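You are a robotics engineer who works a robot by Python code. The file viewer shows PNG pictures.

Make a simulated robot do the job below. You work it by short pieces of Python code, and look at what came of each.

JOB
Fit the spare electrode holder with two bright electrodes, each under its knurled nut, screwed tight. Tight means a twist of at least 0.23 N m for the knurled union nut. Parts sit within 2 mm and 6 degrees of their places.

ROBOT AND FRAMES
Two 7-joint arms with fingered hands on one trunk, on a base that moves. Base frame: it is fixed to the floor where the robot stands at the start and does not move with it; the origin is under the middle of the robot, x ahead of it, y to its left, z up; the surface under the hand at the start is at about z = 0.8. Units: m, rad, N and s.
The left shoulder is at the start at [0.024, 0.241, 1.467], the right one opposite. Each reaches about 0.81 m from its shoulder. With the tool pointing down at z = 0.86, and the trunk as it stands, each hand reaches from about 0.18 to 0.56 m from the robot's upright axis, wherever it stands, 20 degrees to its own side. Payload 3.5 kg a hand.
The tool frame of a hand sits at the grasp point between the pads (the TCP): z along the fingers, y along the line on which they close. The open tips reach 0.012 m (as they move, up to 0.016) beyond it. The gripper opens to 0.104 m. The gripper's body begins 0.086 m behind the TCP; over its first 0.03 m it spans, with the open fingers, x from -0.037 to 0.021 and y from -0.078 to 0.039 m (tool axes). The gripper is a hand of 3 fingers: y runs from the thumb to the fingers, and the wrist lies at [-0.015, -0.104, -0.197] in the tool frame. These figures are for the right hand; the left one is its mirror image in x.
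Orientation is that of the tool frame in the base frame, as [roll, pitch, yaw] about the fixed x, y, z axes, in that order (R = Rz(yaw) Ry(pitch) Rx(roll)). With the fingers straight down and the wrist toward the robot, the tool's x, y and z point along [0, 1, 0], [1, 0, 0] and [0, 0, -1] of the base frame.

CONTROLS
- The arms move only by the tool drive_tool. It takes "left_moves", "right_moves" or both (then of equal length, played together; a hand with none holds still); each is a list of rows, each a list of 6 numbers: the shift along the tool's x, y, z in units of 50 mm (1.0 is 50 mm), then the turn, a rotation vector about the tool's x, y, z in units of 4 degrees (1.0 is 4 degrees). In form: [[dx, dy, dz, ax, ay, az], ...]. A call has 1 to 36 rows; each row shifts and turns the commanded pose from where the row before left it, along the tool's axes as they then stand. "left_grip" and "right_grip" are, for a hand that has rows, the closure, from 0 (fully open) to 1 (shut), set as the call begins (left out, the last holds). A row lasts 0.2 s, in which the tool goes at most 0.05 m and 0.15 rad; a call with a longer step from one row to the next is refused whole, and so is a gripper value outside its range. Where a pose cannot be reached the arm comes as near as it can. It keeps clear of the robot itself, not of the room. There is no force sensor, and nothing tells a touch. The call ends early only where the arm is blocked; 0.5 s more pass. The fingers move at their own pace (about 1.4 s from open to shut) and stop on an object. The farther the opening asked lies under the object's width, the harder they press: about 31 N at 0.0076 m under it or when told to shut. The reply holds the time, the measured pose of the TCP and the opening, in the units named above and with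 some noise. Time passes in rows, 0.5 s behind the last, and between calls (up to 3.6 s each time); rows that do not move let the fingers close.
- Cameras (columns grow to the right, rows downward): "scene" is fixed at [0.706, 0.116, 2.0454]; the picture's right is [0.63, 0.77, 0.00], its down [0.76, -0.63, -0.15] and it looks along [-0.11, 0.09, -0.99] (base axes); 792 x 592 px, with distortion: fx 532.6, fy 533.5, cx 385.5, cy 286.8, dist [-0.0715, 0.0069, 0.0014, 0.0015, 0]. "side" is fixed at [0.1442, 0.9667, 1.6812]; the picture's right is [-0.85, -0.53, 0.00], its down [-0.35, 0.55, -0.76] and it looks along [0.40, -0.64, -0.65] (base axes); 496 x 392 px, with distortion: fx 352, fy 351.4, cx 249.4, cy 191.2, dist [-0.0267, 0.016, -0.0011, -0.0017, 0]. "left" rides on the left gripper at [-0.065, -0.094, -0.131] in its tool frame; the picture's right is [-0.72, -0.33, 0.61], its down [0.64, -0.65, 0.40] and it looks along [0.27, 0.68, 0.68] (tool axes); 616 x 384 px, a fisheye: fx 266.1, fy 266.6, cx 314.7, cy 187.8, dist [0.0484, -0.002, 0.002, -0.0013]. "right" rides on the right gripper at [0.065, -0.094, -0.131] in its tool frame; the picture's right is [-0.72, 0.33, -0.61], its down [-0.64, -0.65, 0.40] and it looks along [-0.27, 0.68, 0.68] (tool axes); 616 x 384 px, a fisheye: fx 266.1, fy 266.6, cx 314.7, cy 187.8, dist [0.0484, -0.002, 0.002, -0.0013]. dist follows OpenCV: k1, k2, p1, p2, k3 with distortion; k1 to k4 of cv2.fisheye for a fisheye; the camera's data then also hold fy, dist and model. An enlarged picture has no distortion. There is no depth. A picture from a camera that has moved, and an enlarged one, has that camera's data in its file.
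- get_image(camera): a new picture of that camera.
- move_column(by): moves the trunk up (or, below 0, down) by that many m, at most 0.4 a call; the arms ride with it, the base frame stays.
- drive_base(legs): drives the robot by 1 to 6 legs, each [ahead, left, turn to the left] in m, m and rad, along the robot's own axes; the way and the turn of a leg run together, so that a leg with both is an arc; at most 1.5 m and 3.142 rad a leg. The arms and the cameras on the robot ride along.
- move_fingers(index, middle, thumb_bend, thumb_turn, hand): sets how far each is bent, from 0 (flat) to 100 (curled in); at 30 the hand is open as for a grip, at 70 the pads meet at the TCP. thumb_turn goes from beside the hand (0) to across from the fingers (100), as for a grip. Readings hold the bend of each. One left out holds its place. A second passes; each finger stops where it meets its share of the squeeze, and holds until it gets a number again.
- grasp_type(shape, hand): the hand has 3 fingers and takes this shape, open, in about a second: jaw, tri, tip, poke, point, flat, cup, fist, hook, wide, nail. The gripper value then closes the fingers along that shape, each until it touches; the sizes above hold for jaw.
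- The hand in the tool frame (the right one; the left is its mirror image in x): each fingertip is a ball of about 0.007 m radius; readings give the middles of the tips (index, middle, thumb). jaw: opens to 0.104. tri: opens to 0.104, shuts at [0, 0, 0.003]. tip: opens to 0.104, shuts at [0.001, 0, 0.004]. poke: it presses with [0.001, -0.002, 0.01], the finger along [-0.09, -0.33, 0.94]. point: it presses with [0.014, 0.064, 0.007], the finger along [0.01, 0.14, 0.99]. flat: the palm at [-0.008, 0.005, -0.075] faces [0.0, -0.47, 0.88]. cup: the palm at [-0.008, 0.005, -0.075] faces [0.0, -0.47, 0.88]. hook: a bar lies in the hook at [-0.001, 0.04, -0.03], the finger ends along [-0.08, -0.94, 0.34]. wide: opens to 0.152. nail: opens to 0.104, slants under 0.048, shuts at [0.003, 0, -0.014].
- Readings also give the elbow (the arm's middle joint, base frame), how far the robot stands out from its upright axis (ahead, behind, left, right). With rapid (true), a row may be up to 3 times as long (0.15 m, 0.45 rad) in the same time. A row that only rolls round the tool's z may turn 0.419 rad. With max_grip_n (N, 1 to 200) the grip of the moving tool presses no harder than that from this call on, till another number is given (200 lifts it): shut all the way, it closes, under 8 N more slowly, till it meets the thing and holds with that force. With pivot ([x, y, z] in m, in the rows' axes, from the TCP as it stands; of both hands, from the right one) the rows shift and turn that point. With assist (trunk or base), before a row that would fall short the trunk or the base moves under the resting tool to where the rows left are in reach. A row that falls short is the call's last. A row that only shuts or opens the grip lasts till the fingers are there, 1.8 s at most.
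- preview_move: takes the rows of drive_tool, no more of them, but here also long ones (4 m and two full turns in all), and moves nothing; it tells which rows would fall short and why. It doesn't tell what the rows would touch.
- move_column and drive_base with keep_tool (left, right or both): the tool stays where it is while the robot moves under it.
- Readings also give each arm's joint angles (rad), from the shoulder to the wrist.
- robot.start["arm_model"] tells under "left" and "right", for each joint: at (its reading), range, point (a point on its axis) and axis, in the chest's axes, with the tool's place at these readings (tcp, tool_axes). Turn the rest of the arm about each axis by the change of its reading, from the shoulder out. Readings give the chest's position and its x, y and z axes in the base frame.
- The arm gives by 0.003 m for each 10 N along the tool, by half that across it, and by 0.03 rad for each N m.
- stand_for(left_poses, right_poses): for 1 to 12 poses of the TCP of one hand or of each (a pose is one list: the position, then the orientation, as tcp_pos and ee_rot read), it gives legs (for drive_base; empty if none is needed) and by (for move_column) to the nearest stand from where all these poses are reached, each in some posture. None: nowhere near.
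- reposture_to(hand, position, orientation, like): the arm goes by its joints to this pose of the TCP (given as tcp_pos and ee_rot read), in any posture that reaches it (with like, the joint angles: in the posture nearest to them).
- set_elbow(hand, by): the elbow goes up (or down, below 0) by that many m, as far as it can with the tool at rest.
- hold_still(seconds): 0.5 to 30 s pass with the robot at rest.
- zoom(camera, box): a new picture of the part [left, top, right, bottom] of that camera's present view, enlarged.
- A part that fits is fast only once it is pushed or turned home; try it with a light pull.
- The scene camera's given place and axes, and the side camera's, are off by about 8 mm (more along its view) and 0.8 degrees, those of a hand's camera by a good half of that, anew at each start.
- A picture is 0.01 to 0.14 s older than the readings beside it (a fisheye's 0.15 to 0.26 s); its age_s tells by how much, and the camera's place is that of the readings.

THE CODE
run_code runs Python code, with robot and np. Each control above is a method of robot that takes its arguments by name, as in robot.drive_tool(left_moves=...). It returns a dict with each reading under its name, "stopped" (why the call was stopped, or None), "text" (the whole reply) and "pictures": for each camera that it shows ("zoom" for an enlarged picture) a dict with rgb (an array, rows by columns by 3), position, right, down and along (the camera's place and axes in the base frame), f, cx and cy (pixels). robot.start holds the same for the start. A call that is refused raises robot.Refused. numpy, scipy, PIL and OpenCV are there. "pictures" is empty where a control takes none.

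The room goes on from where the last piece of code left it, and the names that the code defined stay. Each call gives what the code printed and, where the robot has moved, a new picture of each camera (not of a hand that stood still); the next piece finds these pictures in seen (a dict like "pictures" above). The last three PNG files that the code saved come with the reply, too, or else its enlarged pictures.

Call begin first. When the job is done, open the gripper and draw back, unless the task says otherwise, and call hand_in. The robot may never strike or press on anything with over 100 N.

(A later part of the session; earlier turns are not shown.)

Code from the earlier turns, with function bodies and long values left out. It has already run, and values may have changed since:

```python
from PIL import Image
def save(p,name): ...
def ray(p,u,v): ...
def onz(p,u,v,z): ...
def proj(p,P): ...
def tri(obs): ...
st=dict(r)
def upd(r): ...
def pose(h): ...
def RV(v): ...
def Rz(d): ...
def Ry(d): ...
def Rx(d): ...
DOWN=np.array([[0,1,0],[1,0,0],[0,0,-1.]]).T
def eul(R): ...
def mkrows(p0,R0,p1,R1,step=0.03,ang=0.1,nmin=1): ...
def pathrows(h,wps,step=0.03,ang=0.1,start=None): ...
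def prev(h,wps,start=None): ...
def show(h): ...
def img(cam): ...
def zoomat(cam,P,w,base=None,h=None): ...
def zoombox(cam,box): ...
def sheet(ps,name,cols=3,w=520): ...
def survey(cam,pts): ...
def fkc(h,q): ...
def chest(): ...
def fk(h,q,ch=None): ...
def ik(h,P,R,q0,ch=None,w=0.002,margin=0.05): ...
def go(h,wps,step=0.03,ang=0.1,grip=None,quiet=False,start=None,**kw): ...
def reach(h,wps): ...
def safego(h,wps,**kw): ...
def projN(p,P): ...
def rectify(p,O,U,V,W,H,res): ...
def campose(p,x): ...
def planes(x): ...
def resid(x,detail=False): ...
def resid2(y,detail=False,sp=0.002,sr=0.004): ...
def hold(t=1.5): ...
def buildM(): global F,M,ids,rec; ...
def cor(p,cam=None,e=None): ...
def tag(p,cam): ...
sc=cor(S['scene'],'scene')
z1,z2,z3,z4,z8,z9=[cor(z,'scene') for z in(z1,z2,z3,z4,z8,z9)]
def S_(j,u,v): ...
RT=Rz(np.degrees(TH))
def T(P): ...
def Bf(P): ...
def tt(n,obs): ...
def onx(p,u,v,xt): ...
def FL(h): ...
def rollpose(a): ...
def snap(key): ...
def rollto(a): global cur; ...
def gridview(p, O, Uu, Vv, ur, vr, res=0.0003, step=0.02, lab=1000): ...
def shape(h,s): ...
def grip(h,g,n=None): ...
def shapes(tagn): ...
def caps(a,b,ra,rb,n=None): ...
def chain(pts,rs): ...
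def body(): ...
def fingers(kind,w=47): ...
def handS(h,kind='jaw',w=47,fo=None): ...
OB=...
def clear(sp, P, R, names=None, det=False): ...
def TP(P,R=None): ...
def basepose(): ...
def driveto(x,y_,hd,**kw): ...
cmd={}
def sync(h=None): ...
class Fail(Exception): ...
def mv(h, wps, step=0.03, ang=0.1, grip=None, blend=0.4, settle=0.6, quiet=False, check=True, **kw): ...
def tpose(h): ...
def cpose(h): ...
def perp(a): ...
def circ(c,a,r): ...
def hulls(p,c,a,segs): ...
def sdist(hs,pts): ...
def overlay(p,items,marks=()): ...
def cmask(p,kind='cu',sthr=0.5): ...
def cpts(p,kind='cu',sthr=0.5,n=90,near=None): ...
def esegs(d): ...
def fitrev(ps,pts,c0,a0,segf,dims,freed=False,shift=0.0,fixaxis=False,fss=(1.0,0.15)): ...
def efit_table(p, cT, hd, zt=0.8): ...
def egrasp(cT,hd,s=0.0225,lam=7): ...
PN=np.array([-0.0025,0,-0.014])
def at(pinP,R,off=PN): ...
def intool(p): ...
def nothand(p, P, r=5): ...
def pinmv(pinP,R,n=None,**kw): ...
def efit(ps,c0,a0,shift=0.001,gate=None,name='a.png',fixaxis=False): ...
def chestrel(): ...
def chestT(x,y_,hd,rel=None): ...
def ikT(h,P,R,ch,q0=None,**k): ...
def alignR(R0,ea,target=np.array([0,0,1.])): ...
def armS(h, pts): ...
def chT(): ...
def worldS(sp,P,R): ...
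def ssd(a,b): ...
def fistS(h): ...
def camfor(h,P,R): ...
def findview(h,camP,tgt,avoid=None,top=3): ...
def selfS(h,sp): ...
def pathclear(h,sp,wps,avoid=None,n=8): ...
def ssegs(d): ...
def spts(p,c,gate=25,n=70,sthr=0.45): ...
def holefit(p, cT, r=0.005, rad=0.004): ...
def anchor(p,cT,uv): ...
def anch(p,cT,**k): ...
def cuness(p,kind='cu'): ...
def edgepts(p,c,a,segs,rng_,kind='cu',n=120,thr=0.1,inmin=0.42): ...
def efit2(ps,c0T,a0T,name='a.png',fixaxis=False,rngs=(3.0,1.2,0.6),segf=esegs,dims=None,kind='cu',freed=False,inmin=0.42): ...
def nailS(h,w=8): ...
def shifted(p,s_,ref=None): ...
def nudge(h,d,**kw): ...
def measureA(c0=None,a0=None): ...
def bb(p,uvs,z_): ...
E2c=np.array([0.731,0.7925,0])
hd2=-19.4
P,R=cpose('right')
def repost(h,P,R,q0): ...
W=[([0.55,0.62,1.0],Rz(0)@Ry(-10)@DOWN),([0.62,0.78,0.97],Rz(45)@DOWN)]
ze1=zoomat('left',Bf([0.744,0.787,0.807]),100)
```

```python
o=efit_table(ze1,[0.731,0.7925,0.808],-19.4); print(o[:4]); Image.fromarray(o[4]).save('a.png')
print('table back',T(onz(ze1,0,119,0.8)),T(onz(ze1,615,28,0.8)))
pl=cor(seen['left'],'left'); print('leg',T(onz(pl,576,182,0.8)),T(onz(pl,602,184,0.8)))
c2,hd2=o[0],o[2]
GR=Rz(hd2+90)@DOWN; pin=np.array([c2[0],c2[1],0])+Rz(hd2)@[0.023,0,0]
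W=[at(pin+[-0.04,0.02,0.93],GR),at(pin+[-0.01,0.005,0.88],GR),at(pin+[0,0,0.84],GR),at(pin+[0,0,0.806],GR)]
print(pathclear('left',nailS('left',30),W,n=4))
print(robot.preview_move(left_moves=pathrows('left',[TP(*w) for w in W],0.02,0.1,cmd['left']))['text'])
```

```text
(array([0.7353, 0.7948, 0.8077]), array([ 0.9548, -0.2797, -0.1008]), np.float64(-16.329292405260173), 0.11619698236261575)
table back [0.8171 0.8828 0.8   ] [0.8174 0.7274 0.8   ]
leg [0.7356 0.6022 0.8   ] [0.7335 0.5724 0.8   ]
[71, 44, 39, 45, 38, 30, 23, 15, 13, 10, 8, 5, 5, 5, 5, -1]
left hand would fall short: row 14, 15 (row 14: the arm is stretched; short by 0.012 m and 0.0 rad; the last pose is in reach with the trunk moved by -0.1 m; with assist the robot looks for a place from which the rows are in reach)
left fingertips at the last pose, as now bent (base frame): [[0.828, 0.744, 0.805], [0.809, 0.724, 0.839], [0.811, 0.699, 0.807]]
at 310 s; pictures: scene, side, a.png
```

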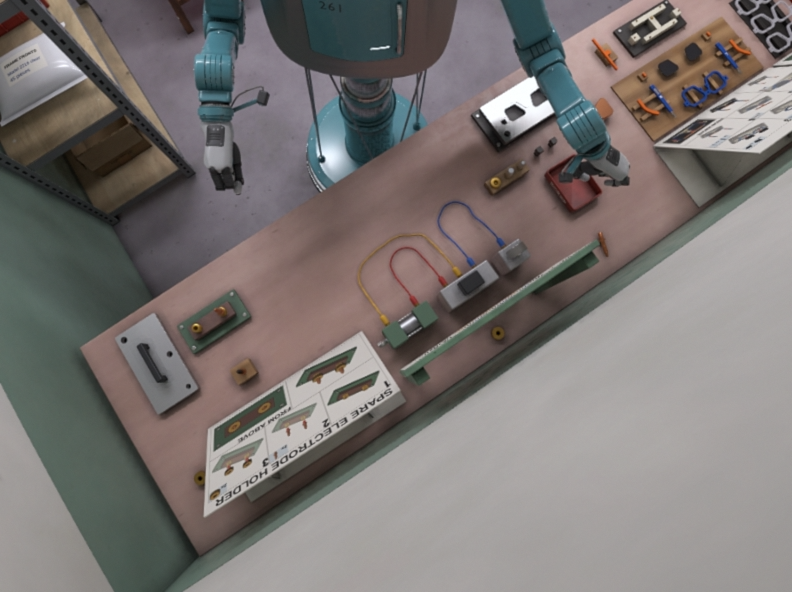

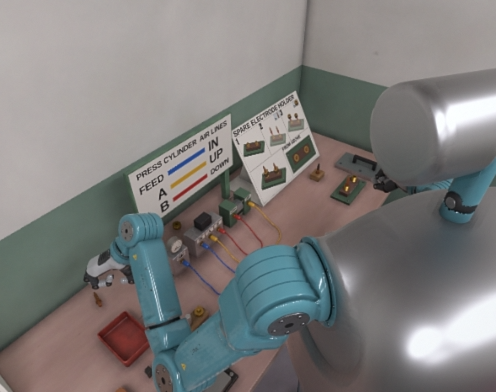

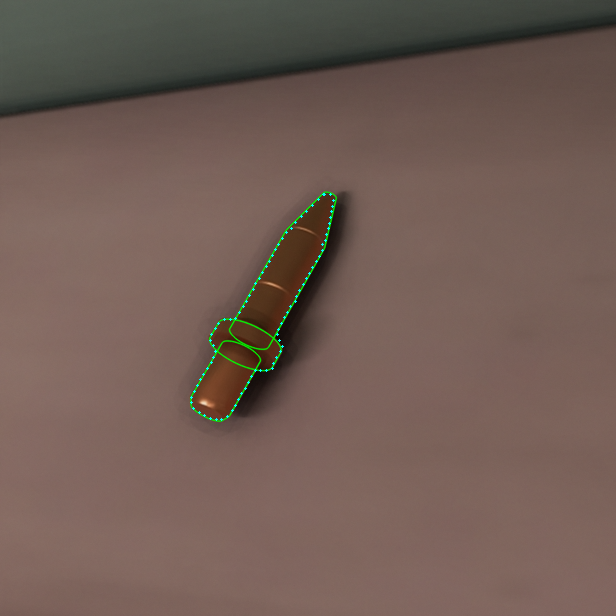

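```python
OB['wall'][0]=0.817
GR=Rz(67)@Rx(-3)@DOWN
print(clear(nailS('left',30),*at(pin+[0,0,0.807],GR),det=True))
mv('left',[at(pin+[-0.03,0.02,0.89],GR)],step=0.02)
r=upd(robot.move_column(by=-0.07,keep_tool='left')); hold(0.8); sync()
def armclear(h):
    _,_,pts,_=fk(h,st[h+'_joint angles'],chT()); return clear(armS(h,pts),np.zeros(3),np.eye(3),det=True),pts[3]
print(armclear('left'),st['chest position'],tpose('right')[0])
mv('left',[at(pin+[-0.005,0.0,0.845],GR)],step=0.012); print(armclear('left'))
grip('left',0.75,5)
ze2=zoomat('left',Bf([0.75,0.79,0.807]),130)
o=efit_table(ze2,c2,hd2); print(o[:4]); Image.fromarray(o[4]).save('a.png')
```

```text
{'wall': 27.0, 'table': -0.5}
left T [0.7256 0.8086 0.8742] dev mm [-0.2 -0.5 -1.7] deg [ 0.17  0.01 -0.09] w 0.0325 q [0.476, 0.476, 0.297, 1.176, -0.333, -1.545, 1.374] elbT [0.3858 0.778  1.0567]
({}, array([0.401 , 0.7864, 0.9921])) [0.0908, 0.5509, 1.2223] [0.2356 0.1211 0.9648]
left T [0.7521 0.7885 0.8307] dev mm [ 1.3 -0.5 -0.2] deg [-0.13 -0.23  0.3 ] w 0.0325 q [0.595, 0.49, 0.265, 1.157, -0.337, -1.592, 1.367] elbT [0.4132 0.7608 0.9975]
({}, array([0.415 , 0.7607, 1.    ]))
(array([0.7351, 0.795 , 0.8077]), array([ 0.9552, -0.2783, -0.1008]), np.float64(-16.244538984835938), 0.06136519548893034)
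at 318 s; pictures: scene, right, left, side, a.png
```

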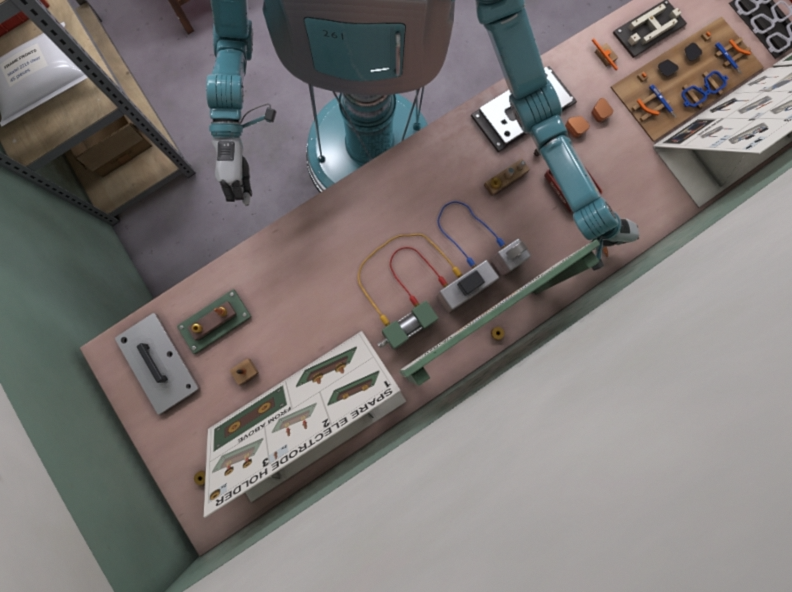

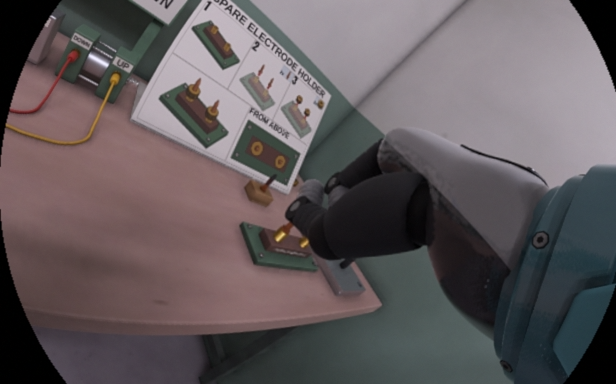

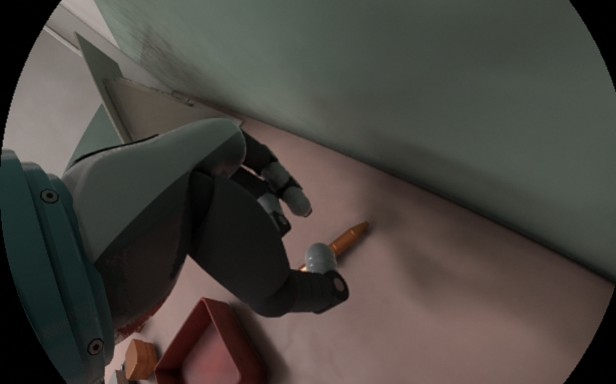

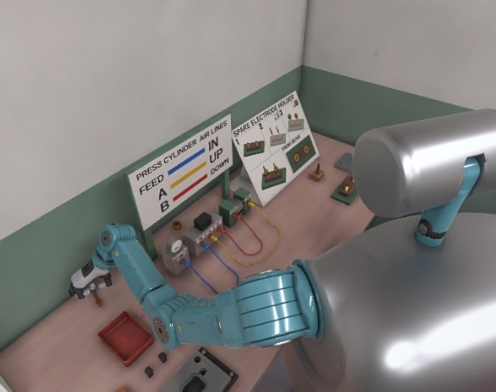

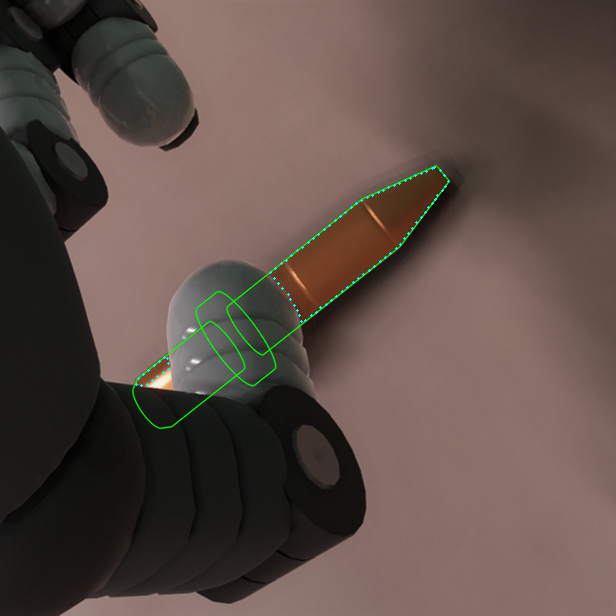

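```python
c2,hd2=o[0],o[2]
GR=Rz(70)@Rx(-1)@DOWN; pin=np.array([c2[0],c2[1],0])+Rz(hd2)@[0.020,0,0]
print(clear(nailS('left',30),*at(pin+[0,0,0.807],GR),det=True))
mv('left',[at(pin+[0,0,0.82],GR)],step=0.008)
for z_ in(0.811,0.8075,0.8055):
    mv('left',[at(pin+[0,0,z_],GR)],step=0.003,blend=0)
za_=zoomat('left',pose('left')[0],140)
```

```text
{'wall': 20.8, 'table': -0.5}
left T [0.752  0.7909 0.8078] dev mm [-0.2  0.8  1.8] deg [0.02 0.14 0.22] w 0.0262 q [0.658, 0.485, 0.246, 0.991, -0.37, -1.546, 1.421] elbT [0.425  0.7504 1.0085]
left T [0.7521 0.7896 0.7983] dev mm [-0.1 -0.5  1.3] deg [-0.09  0.18  0.22] w 0.0262 q [0.66, 0.48, 0.243, 0.96, -0.374, -1.518, 1.436] elbT [0.4248 0.7467 1.0075]
left T [0.7535 0.7908 0.795 ] dev mm [1.3 0.7 1.5] deg [-0.09  0.18  0.22] w 0.0262 q [0.665, 0.478, 0.241, 0.941, -0.377, -1.506, 1.443] elbT [0.4267 0.7491 1.0105]
left T [0.7521 0.7902 0.7936] dev mm [-0.1  0.1  2.1] deg [0.02 0.14 0.22] w 0.0262 q [0.663, 0.476, 0.239, 0.937, -0.379, -1.503, 1.447] elbT [0.4236 0.7483 1.0072]
at 324 s; pictures: scene, left, side, 706_zoom.png
```

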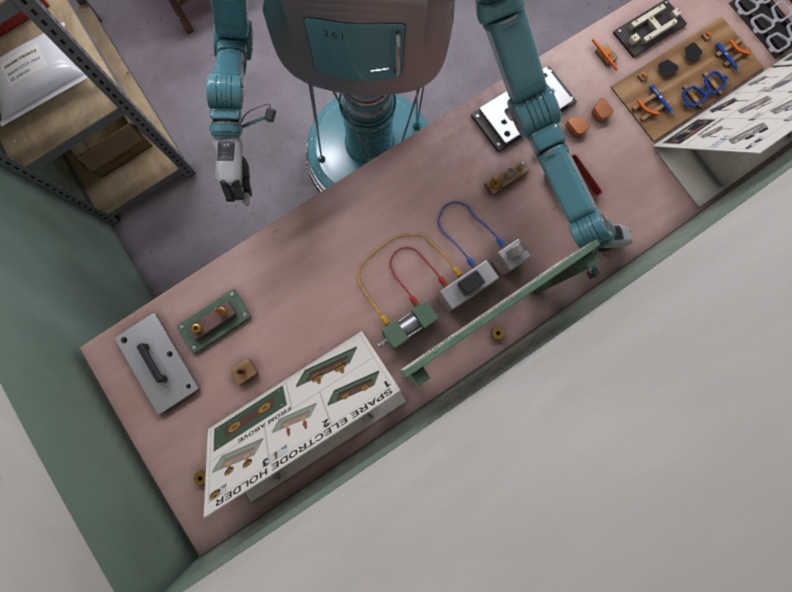

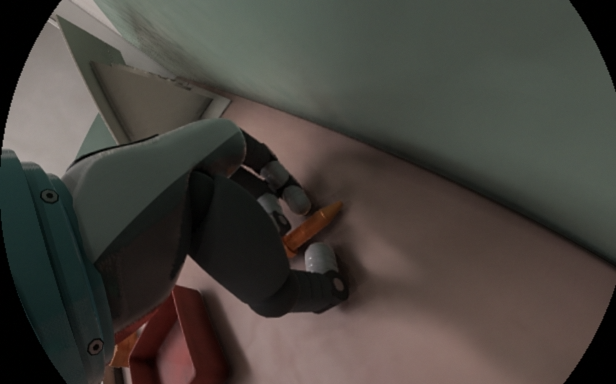

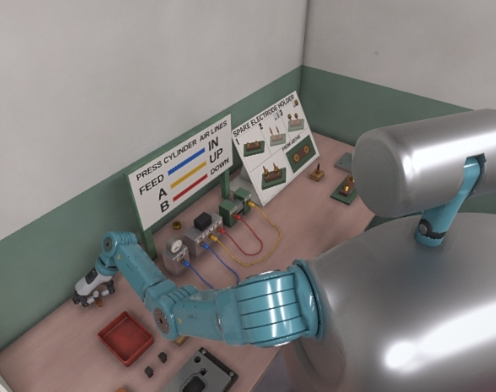

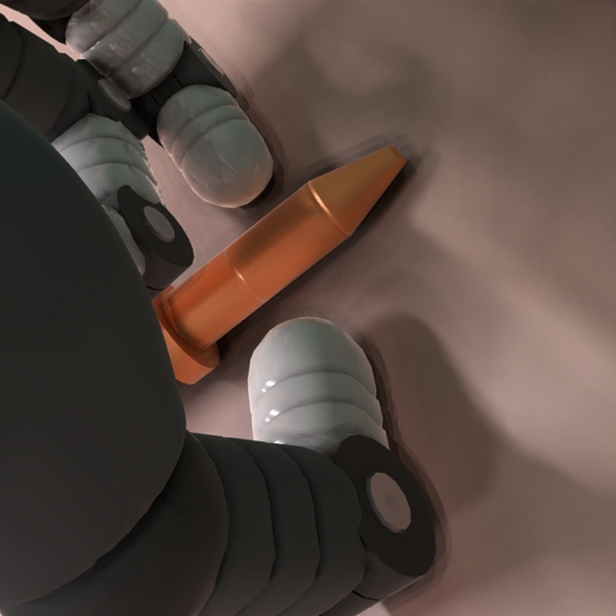

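```python
nudge('left',[0,0,-1.0])
grip('left',1.0,5); hold(1.0); print(st['left_width'],st['left_fingertips'])
nudge('left',[-3,2,30],step=0.005,blend=0.4); print(st['left_fingertips'])
za_=zoomat('left',pose('left')[0],140)
```

```text
left T [0.7522 0.7904 0.7932] dev mm [-0.   0.3  2.7] deg [0.02 0.14 0.22] w 0.0263 q [0.663, 0.476, 0.239, 0.935, -0.379, -1.501, 1.449] elbT [0.4258 0.7488 1.0077]
0.0069 [[-0.004, 0.0095, -0.0133], [0.0097, -0.004, -0.0549], [-0.0023, -0.0115, -0.0157]]
left T [0.7497 0.7925 0.8205] dev mm [0.5 0.4 0. ] deg [0.02 0.14 0.22] w 0.0062 q [0.644, 0.489, 0.257, 1.054, -0.367, -1.592, 1.396] elbT [0.4227 0.755  1.0079]
[[-0.004, 0.0095, -0.0133], [0.009, -0.0046, -0.0557], [-0.0029, -0.0119, -0.0153]]
at 330 s; pictures: scene, left, side, 717_zoom.png
```

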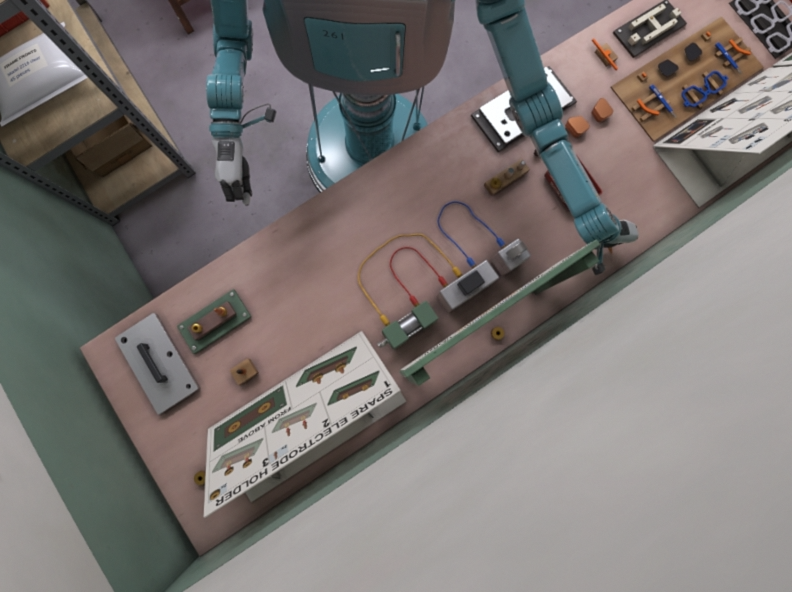

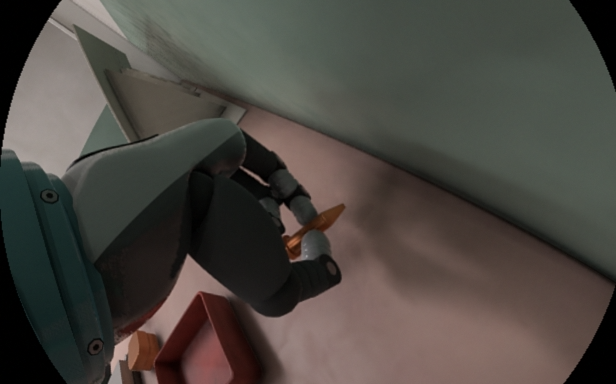

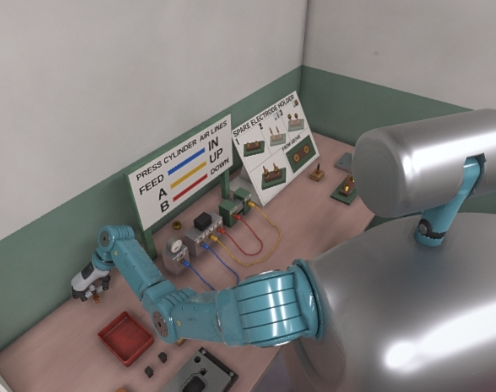

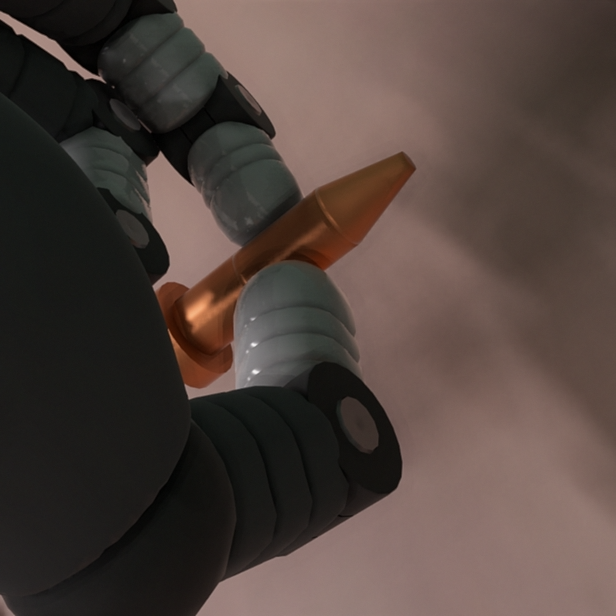

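```python
mv('left',[at([0.715,0.81,0.885],Rz(65)@DOWN)],step=0.012)
r=upd(robot.move_column(by=0.08,keep_tool='left')); hold(0.6); sync()
W=[at([0.62,0.78,0.915],Rz(35)@DOWN),at([0.53,0.62,0.925],Rz(-10)@DOWN),at([0.47,0.42,0.90],Rz(-55)@DOWN),at([0.42,0.26,0.85],Rz(-100)@DOWN),at([0.41,0.22,0.83],Rz(-105)@DOWN)]
print(pathclear('left',nailS('left',10),W,selfS('right',fistS('right')),n=4))
print(robot.preview_move(left_moves=pathrows('left',[TP(*w) for w in W],0.04,0.15,cmd['left']))['text'])
```

```text
left T [0.7121 0.8092 0.8723] dev mm [-0.7 -1.8  1.3] deg [ 0.01 -0.19  0.07] w 0.0062 q [0.461, 0.517, 0.339, 1.464, -0.295, -1.794, 1.216] elbT [0.3942 0.7869 0.9884]
[42, 52, 60, 68, 72, 58, 49, 46, 54, 62, 70, 80, 80, 67, 55, 42, 37, 32, 27, 22]
every row is in reach
left fingertips at the last pose, as now bent (base frame): [[0.421, 0.179, 0.833], [0.438, 0.186, 0.875], [0.429, 0.197, 0.834]]
at 335 s; pictures: scene, right, left, side
```

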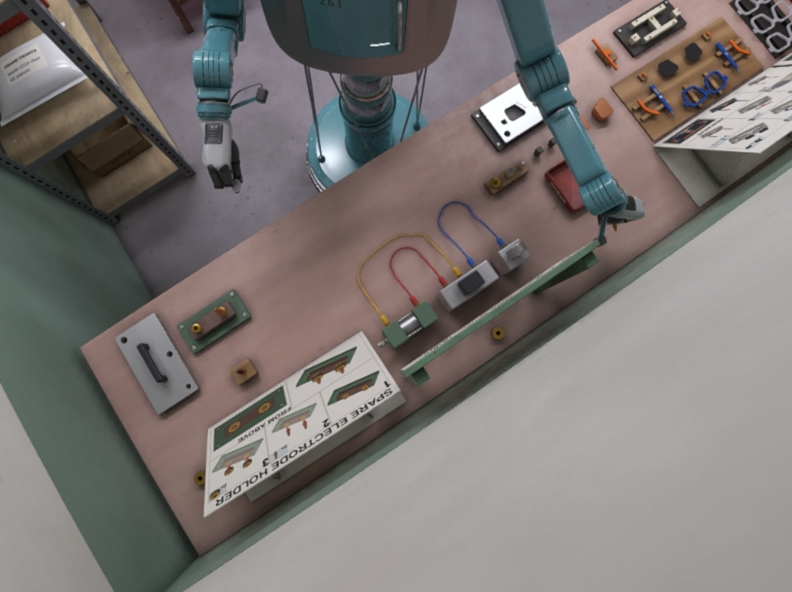

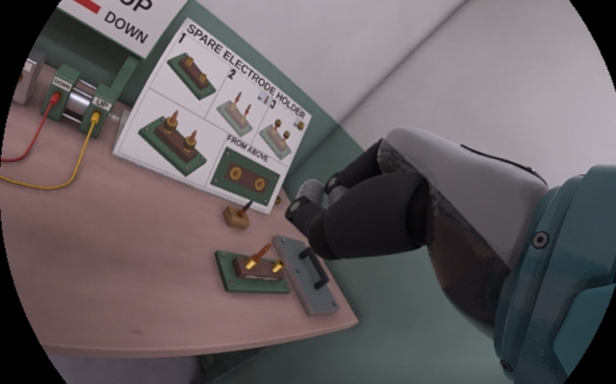

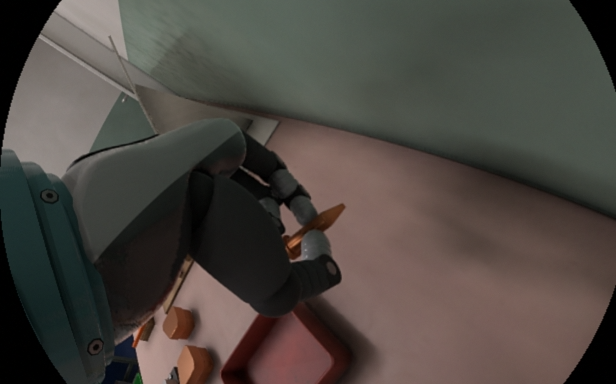

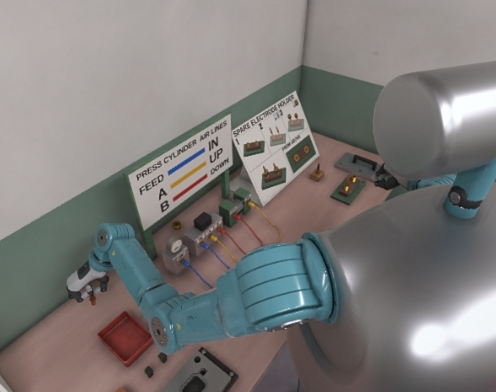

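```python
hold(0.5); print(tpose('left')[0],st['left_width'])
mv('left',W[:2],step=0.02,ang=0.09); print(armclear('left'))
mv('left',W[2:],step=0.02,ang=0.09); print(armclear('left'),st['left_fingertips'])
za_=zoomat('left',pose('left')[0],140)
```

```text
[0.7122 0.8098 0.871 ] 0.0062
left T [0.5312 0.6219 0.9107] dev mm [ 0.8 -0.5 -0.3] deg [0.08 0.14 0.07] w 0.0062 q [-0.117, 0.471, 0.012, 2.194, 0.073, -1.468, 0.707] elbT [0.2617 0.8647 1.0303]
({}, array([0.2633, 0.8646, 1.0303]))
left T [0.4113 0.2213 0.8184] dev mm [-1.1  2.   2.4] deg [-0.37 -0.14 -0.05] w 0.0061 q [0.894, -0.12, -0.806, 0.559, 1.038, -0.824, -0.915] elbT [0.3414 0.555  1.1131]
({}, array([0.3428, 0.5563, 1.1132])) [[-0.004, 0.0077, -0.0147], [0.009, -0.0046, -0.0557], [-0.0029, -0.0119, -0.0153]]
at 345 s; pictures: scene, left, side, 734_zoom.png
```

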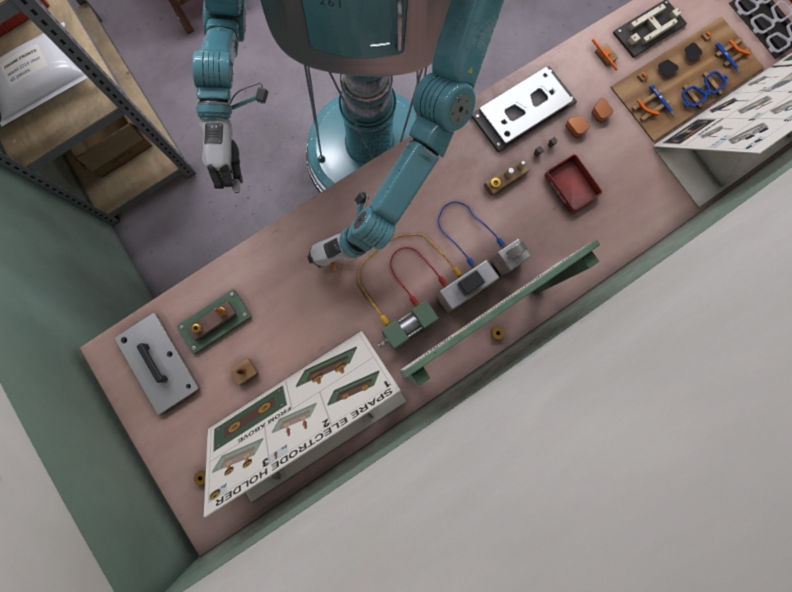

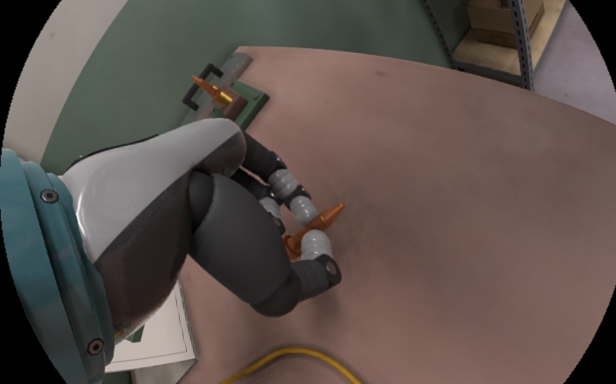

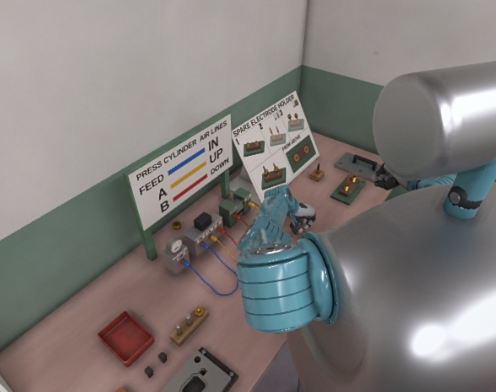

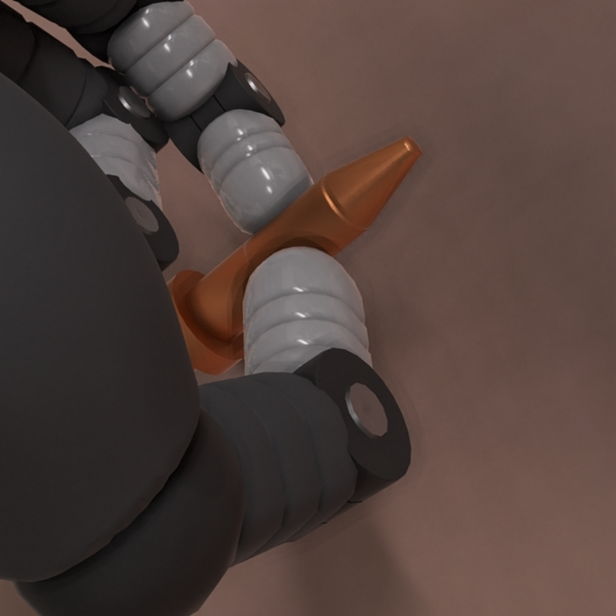

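```python
GR=Rz(-105)@DOWN
mv('left',[at([0.41,0.225,0.815],GR)],step=0.006)
mv('left',[at([0.41,0.225,0.8075],GR)],step=0.003,blend=0)
grip('left',0.88); hold(0.5); grip('left',0.72); hold(0.8); print(st['left_width'])
nudge('left',[0,5,50],step=0.008,blend=0.4)
ze3=zoomat('left',Bf([0.415,0.225,0.807]),130)
zs_=zoomat('scene',Bf([0.415,0.225,0.807]),80)
```

```text
left T [0.4109 0.2237 0.8015] dev mm [-1.5 -0.6  0.5] deg [-0.1   0.2  -0.27] w 0.0061 q [0.948, -0.155, -0.93, 0.384, 1.248, -0.742, -1.03] elbT [0.339  0.5437 1.1278]
left T [0.412  0.2254 0.7957] dev mm [-0.5  1.   2.2] deg [-0.1   0.2  -0.27] w 0.0061 q [1.073, -0.166, -1.707, 0.279, 2.129, -0.609, -1.145] elbT [0.3404 0.5339 1.1391]
0.0291
left T [0.4112 0.2306 0.8442] dev mm [-1.2  1.2  0.7] deg [-0.06  0.13  0.36] w 0.0291 q [1.264, 0.065, -1.911, 0.829, 1.955, -0.475, -0.649] elbT [0.4091 0.5677 1.1795]
at 356 s; pictures: scene, left, side, 750_zoom.png, 752_zoom.png
```

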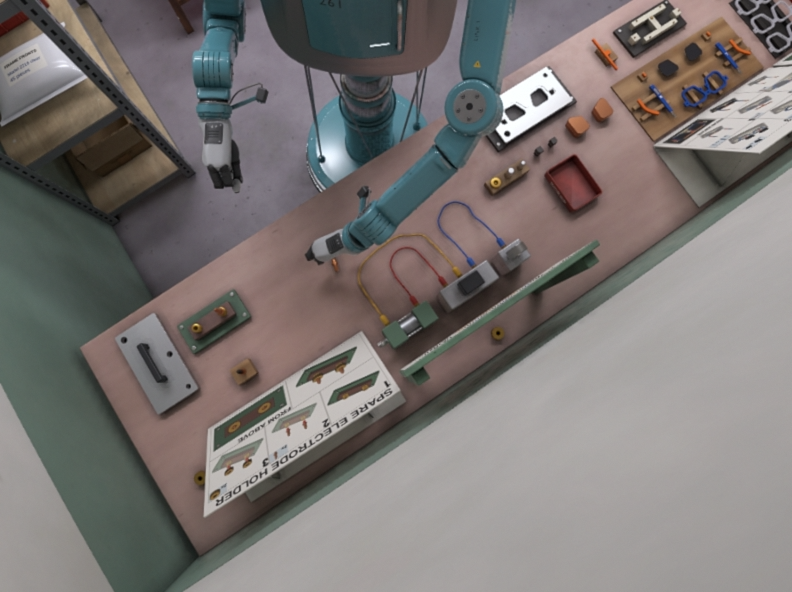

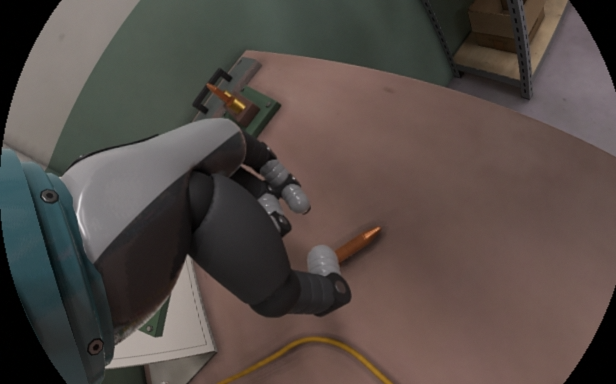

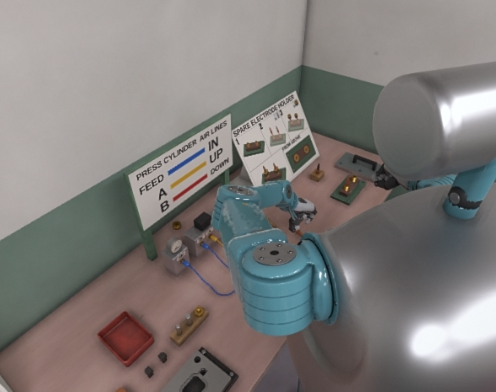

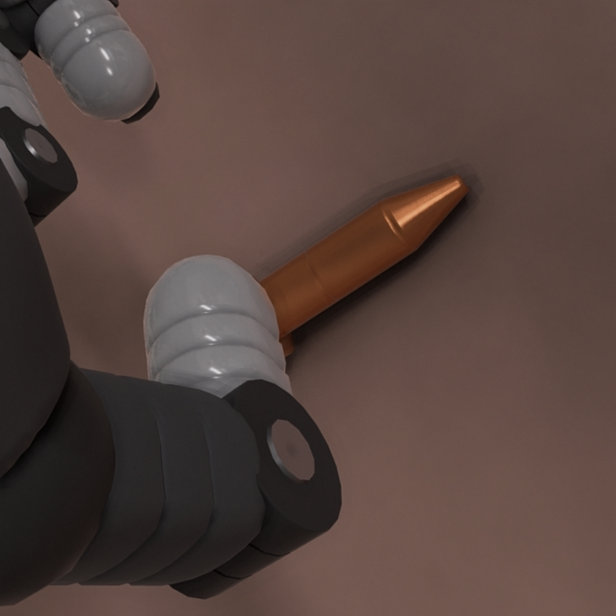

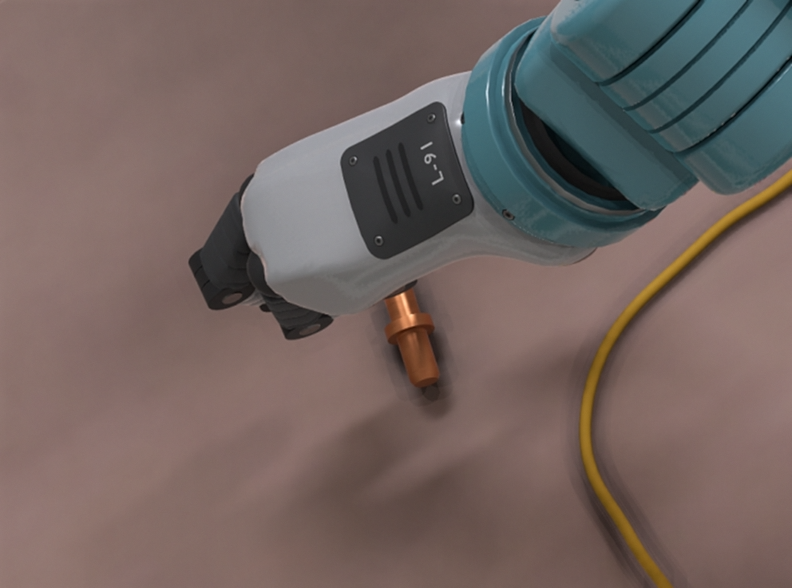

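```python
mv('left',[([0.46,0.36,0.95],Rz(-70)@DOWN),([0.50,0.45,1.0],Rz(-45)@Ry(-20)@DOWN)])
shape('left','fist')
driveto(0.0,0.584,0); driveto(-0.07,0.24,0); sync()
for h in('left','right'): print(h,tpose(h)[0],st[h+'_joint angles'],T(st[h+'_elbow']))
zs_=zoomat('scene',Bf([0.415,0.225,0.807]),80); o=efit_table(zs_,[0.432,0.218,0.808],160); print(o[:4])
c2,hd2=o[0],o[2]; Image.fromarray(o[4]).save('a.png')
```

```text
left T [0.5003 0.4491 1.0006] dev mm [ 0.3 -0.9  0.6] deg [ 0.06  0.14 -0.06] w 0.0291 q [1.347, 1.016, -1.833, 2.26, 0.059, -1.121, 1.621] elbT [0.4787 0.8287 1.2391]
base [-0.0011  0.579  -0.2636] [] [0.489, 0.24, 0.548, 0.36]
base [-0.0686  0.2415 -0.3782] [] [0.489, 0.24, 0.548, 0.36]
left [0.3982 0.4367 0.9995] [1.347, 1.016, -1.833, 2.26, 0.059, -1.121, 1.621] [0.15   0.7244 1.238 ]
right [0.3872 0.0157 1.0445] [-0.012, 0.218, -0.075, 2.402, 0.042, -1.138, 0.197] [-0.0198 -0.0574  1.0021]
(array([0.4262, 0.2203, 0.8077]), array([-0.958 ,  0.2684, -0.1008]), np.float64(164.3493286385271), 0.17076502204478616)
at 368 s; pictures: scene, right, left, side, a.png
```

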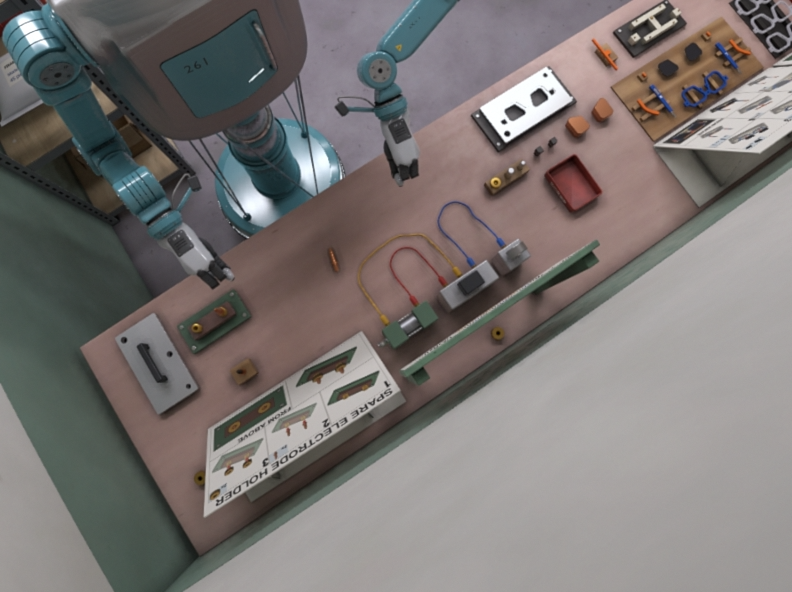

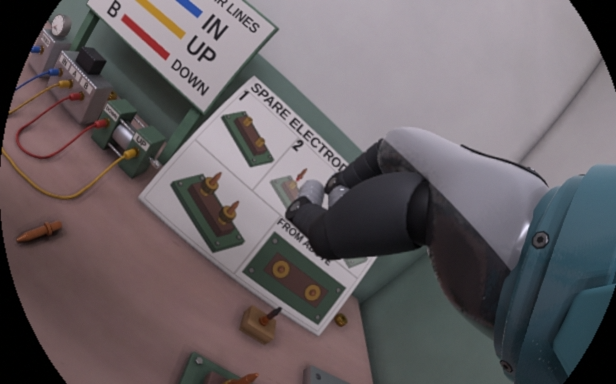

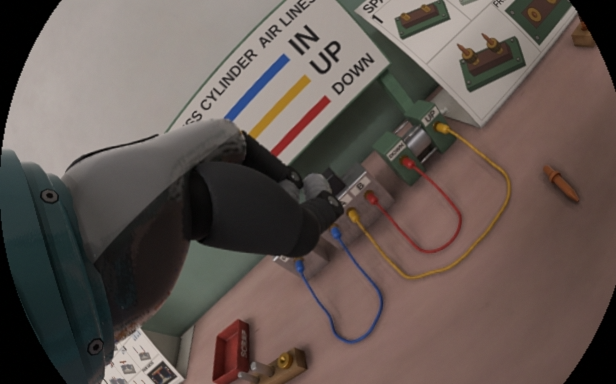

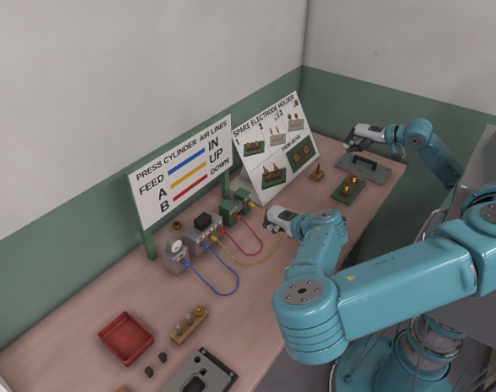

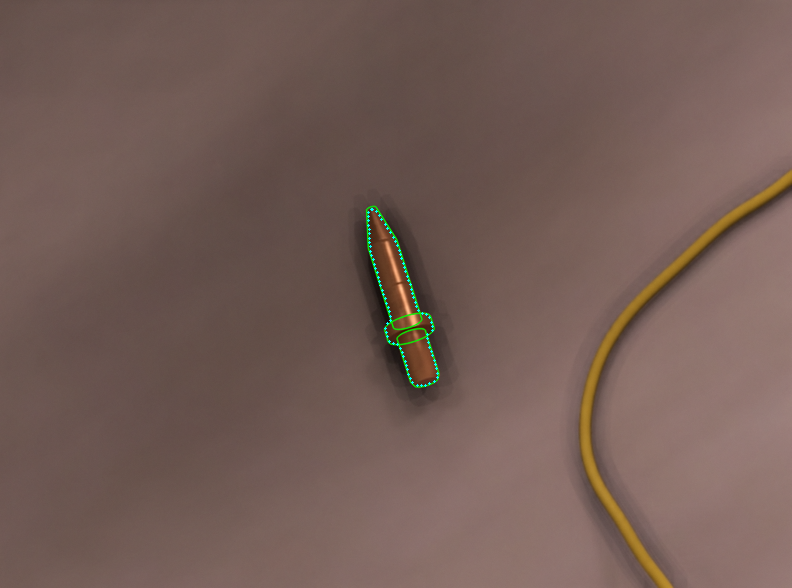

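```python
upd(robot.set_elbow(hand='left',by=-0.18)); hold(0.5); sync('left'); print(st['left_joint angles'],T(st['left_elbow']))
PNR=PN*[-1,1,1]
shape('right','nail'); grip('right',0.75,5)
GR=Rz(hd2-90)@Rx(-4)@DOWN; pin=np.array([c2[0],c2[1],0])+Rz(hd2)@[0.0215,0,0]
W=[at([0.41,0.12,0.96],Rz(35)@Ry(-10)@DOWN,PNR),at(pin+[0,0,0.88],GR,PNR),at(pin+[0,0,0.845],GR,PNR)]
print(pathclear('right',nailS('right',30),W,selfS('left',fistS('left')),n=4))
mv('right',W,step=0.025); print(st['right_fingertips'])
ze2=zoomat('right',Bf(c2+[-0.015,0.003,0]),130)
o=efit_table(ze2,c2,hd2); print(o[:4]); Image.fromarray(o[4]).save('a.png')
```

```text
[0.236, 0.651, -0.487, 2.262, 0.101, -1.196, 0.691] [0.045  0.6527 1.0611]
[142, 138, 139, 146, 131, 111, 92, 72, 64, 55, 46, 37]
right T [0.4096 0.2238 0.8327] dev mm [ 0.7 -1.4  1.5] deg [-0.   -0.13 -0.23] w 0.0267 q [0.62, 0.162, -0.75, 1.246, 0.867, -1.045, -0.801] elbT [ 0.1486 -0.0304  1.0545]
[[0.0022, 0.0206, -0.0138], [-0.0084, -0.0037, -0.0471], [0.0014, -0.0208, -0.0153]]
(array([0.4278, 0.2213, 0.8077]), array([-0.9596,  0.2628, -0.1008]), np.float64(164.68158740409146), 0.10418447692294214)
at 378 s; pictures: scene, right, side, a.png
```

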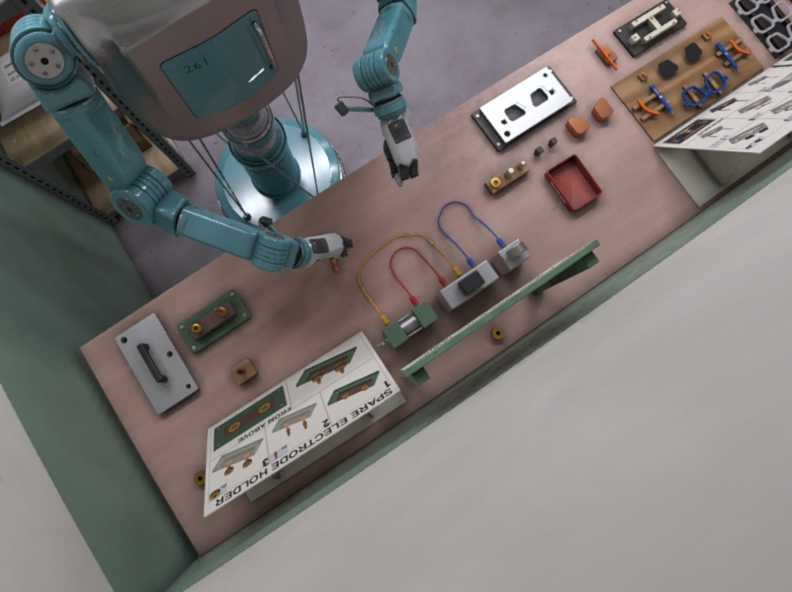

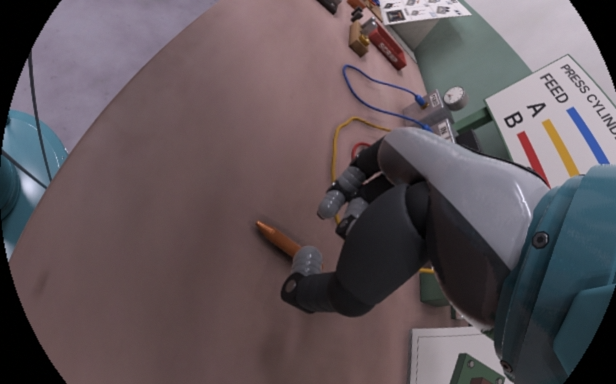

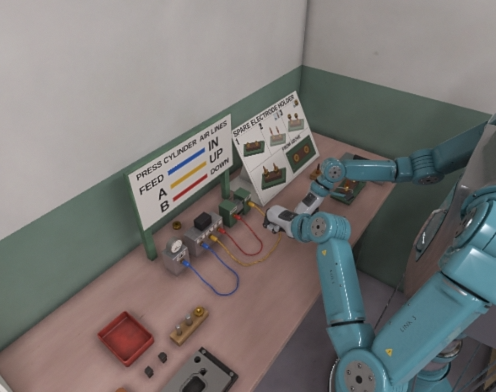

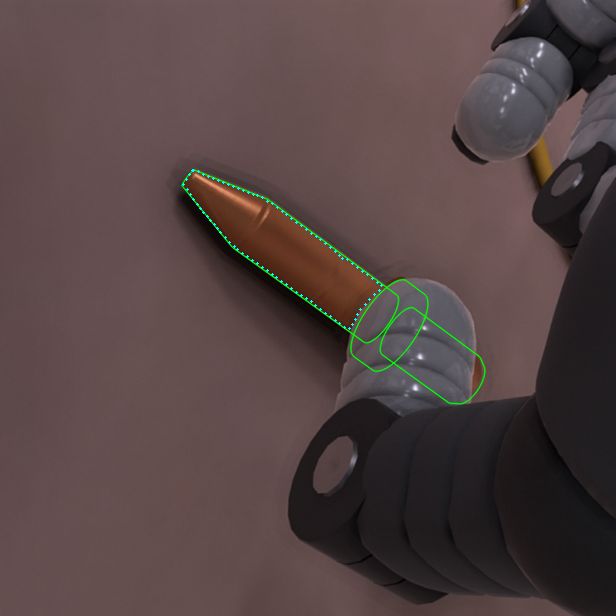

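```python
c2,hd2=o[0],o[2]
GR=Rz(hd2-90)@Rx(-3)@DOWN; pin=np.array([c2[0],c2[1],0])+Rz(hd2)@[0.021,0,0]
mv('right',[at(pin+[0,0,0.82],GR,PNR)],step=0.008)
for z_ in(0.811,0.8075,0.8055,0.8045):
    mv('right',[at(pin+[0,0,z_],GR,PNR)],step=0.003,blend=0)
za_=zoomat('right',pose('right')[0],140)
```

```text
right T [0.4122 0.2263 0.8063] dev mm [1.5 0.3 0.1] deg [-0.11 -0.07 -0.22] w 0.0267 q [0.632, 0.119, -0.754, 1.1, 0.908, -0.988, -0.894] elbT [ 0.1513 -0.0141  1.0541]
right T [0.4106 0.226  0.7974] dev mm [-0.1 -0.   0.2] deg [-0.11 -0.07 -0.22] w 0.0267 q [0.628, 0.108, -0.754, 1.065, 0.915, -0.965, -0.918] elbT [ 0.151  -0.0135  1.0558]
right T [0.4112 0.2243 0.7945] dev mm [ 0.5 -1.7  0.8] deg [-0.11 -0.07 -0.22] w 0.0267 q [0.628, 0.108, -0.754, 1.058, 0.918, -0.96, -0.925] elbT [ 0.1536 -0.0108  1.052 ]
right T [0.4113 0.2252 0.7936] dev mm [ 0.6 -0.8  1.9] deg [-0.11 -0.07 -0.22] w 0.026 q [0.628, 0.105, -0.752, 1.049, 0.922, -0.956, -0.932] elbT [ 0.1527 -0.0097  1.0515]
right T [0.4108 0.2258 0.7919] dev mm [ 0.1 -0.2  1.2] deg [ 0.09 -0.   -0.27] w 0.0266 q [0.63, 0.103, -0.752, 1.04, 0.925, -0.951, -0.939] elbT [ 0.153  -0.0107  1.0573]
at 385 s; pictures: scene, right, side, 791_zoom.png
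```

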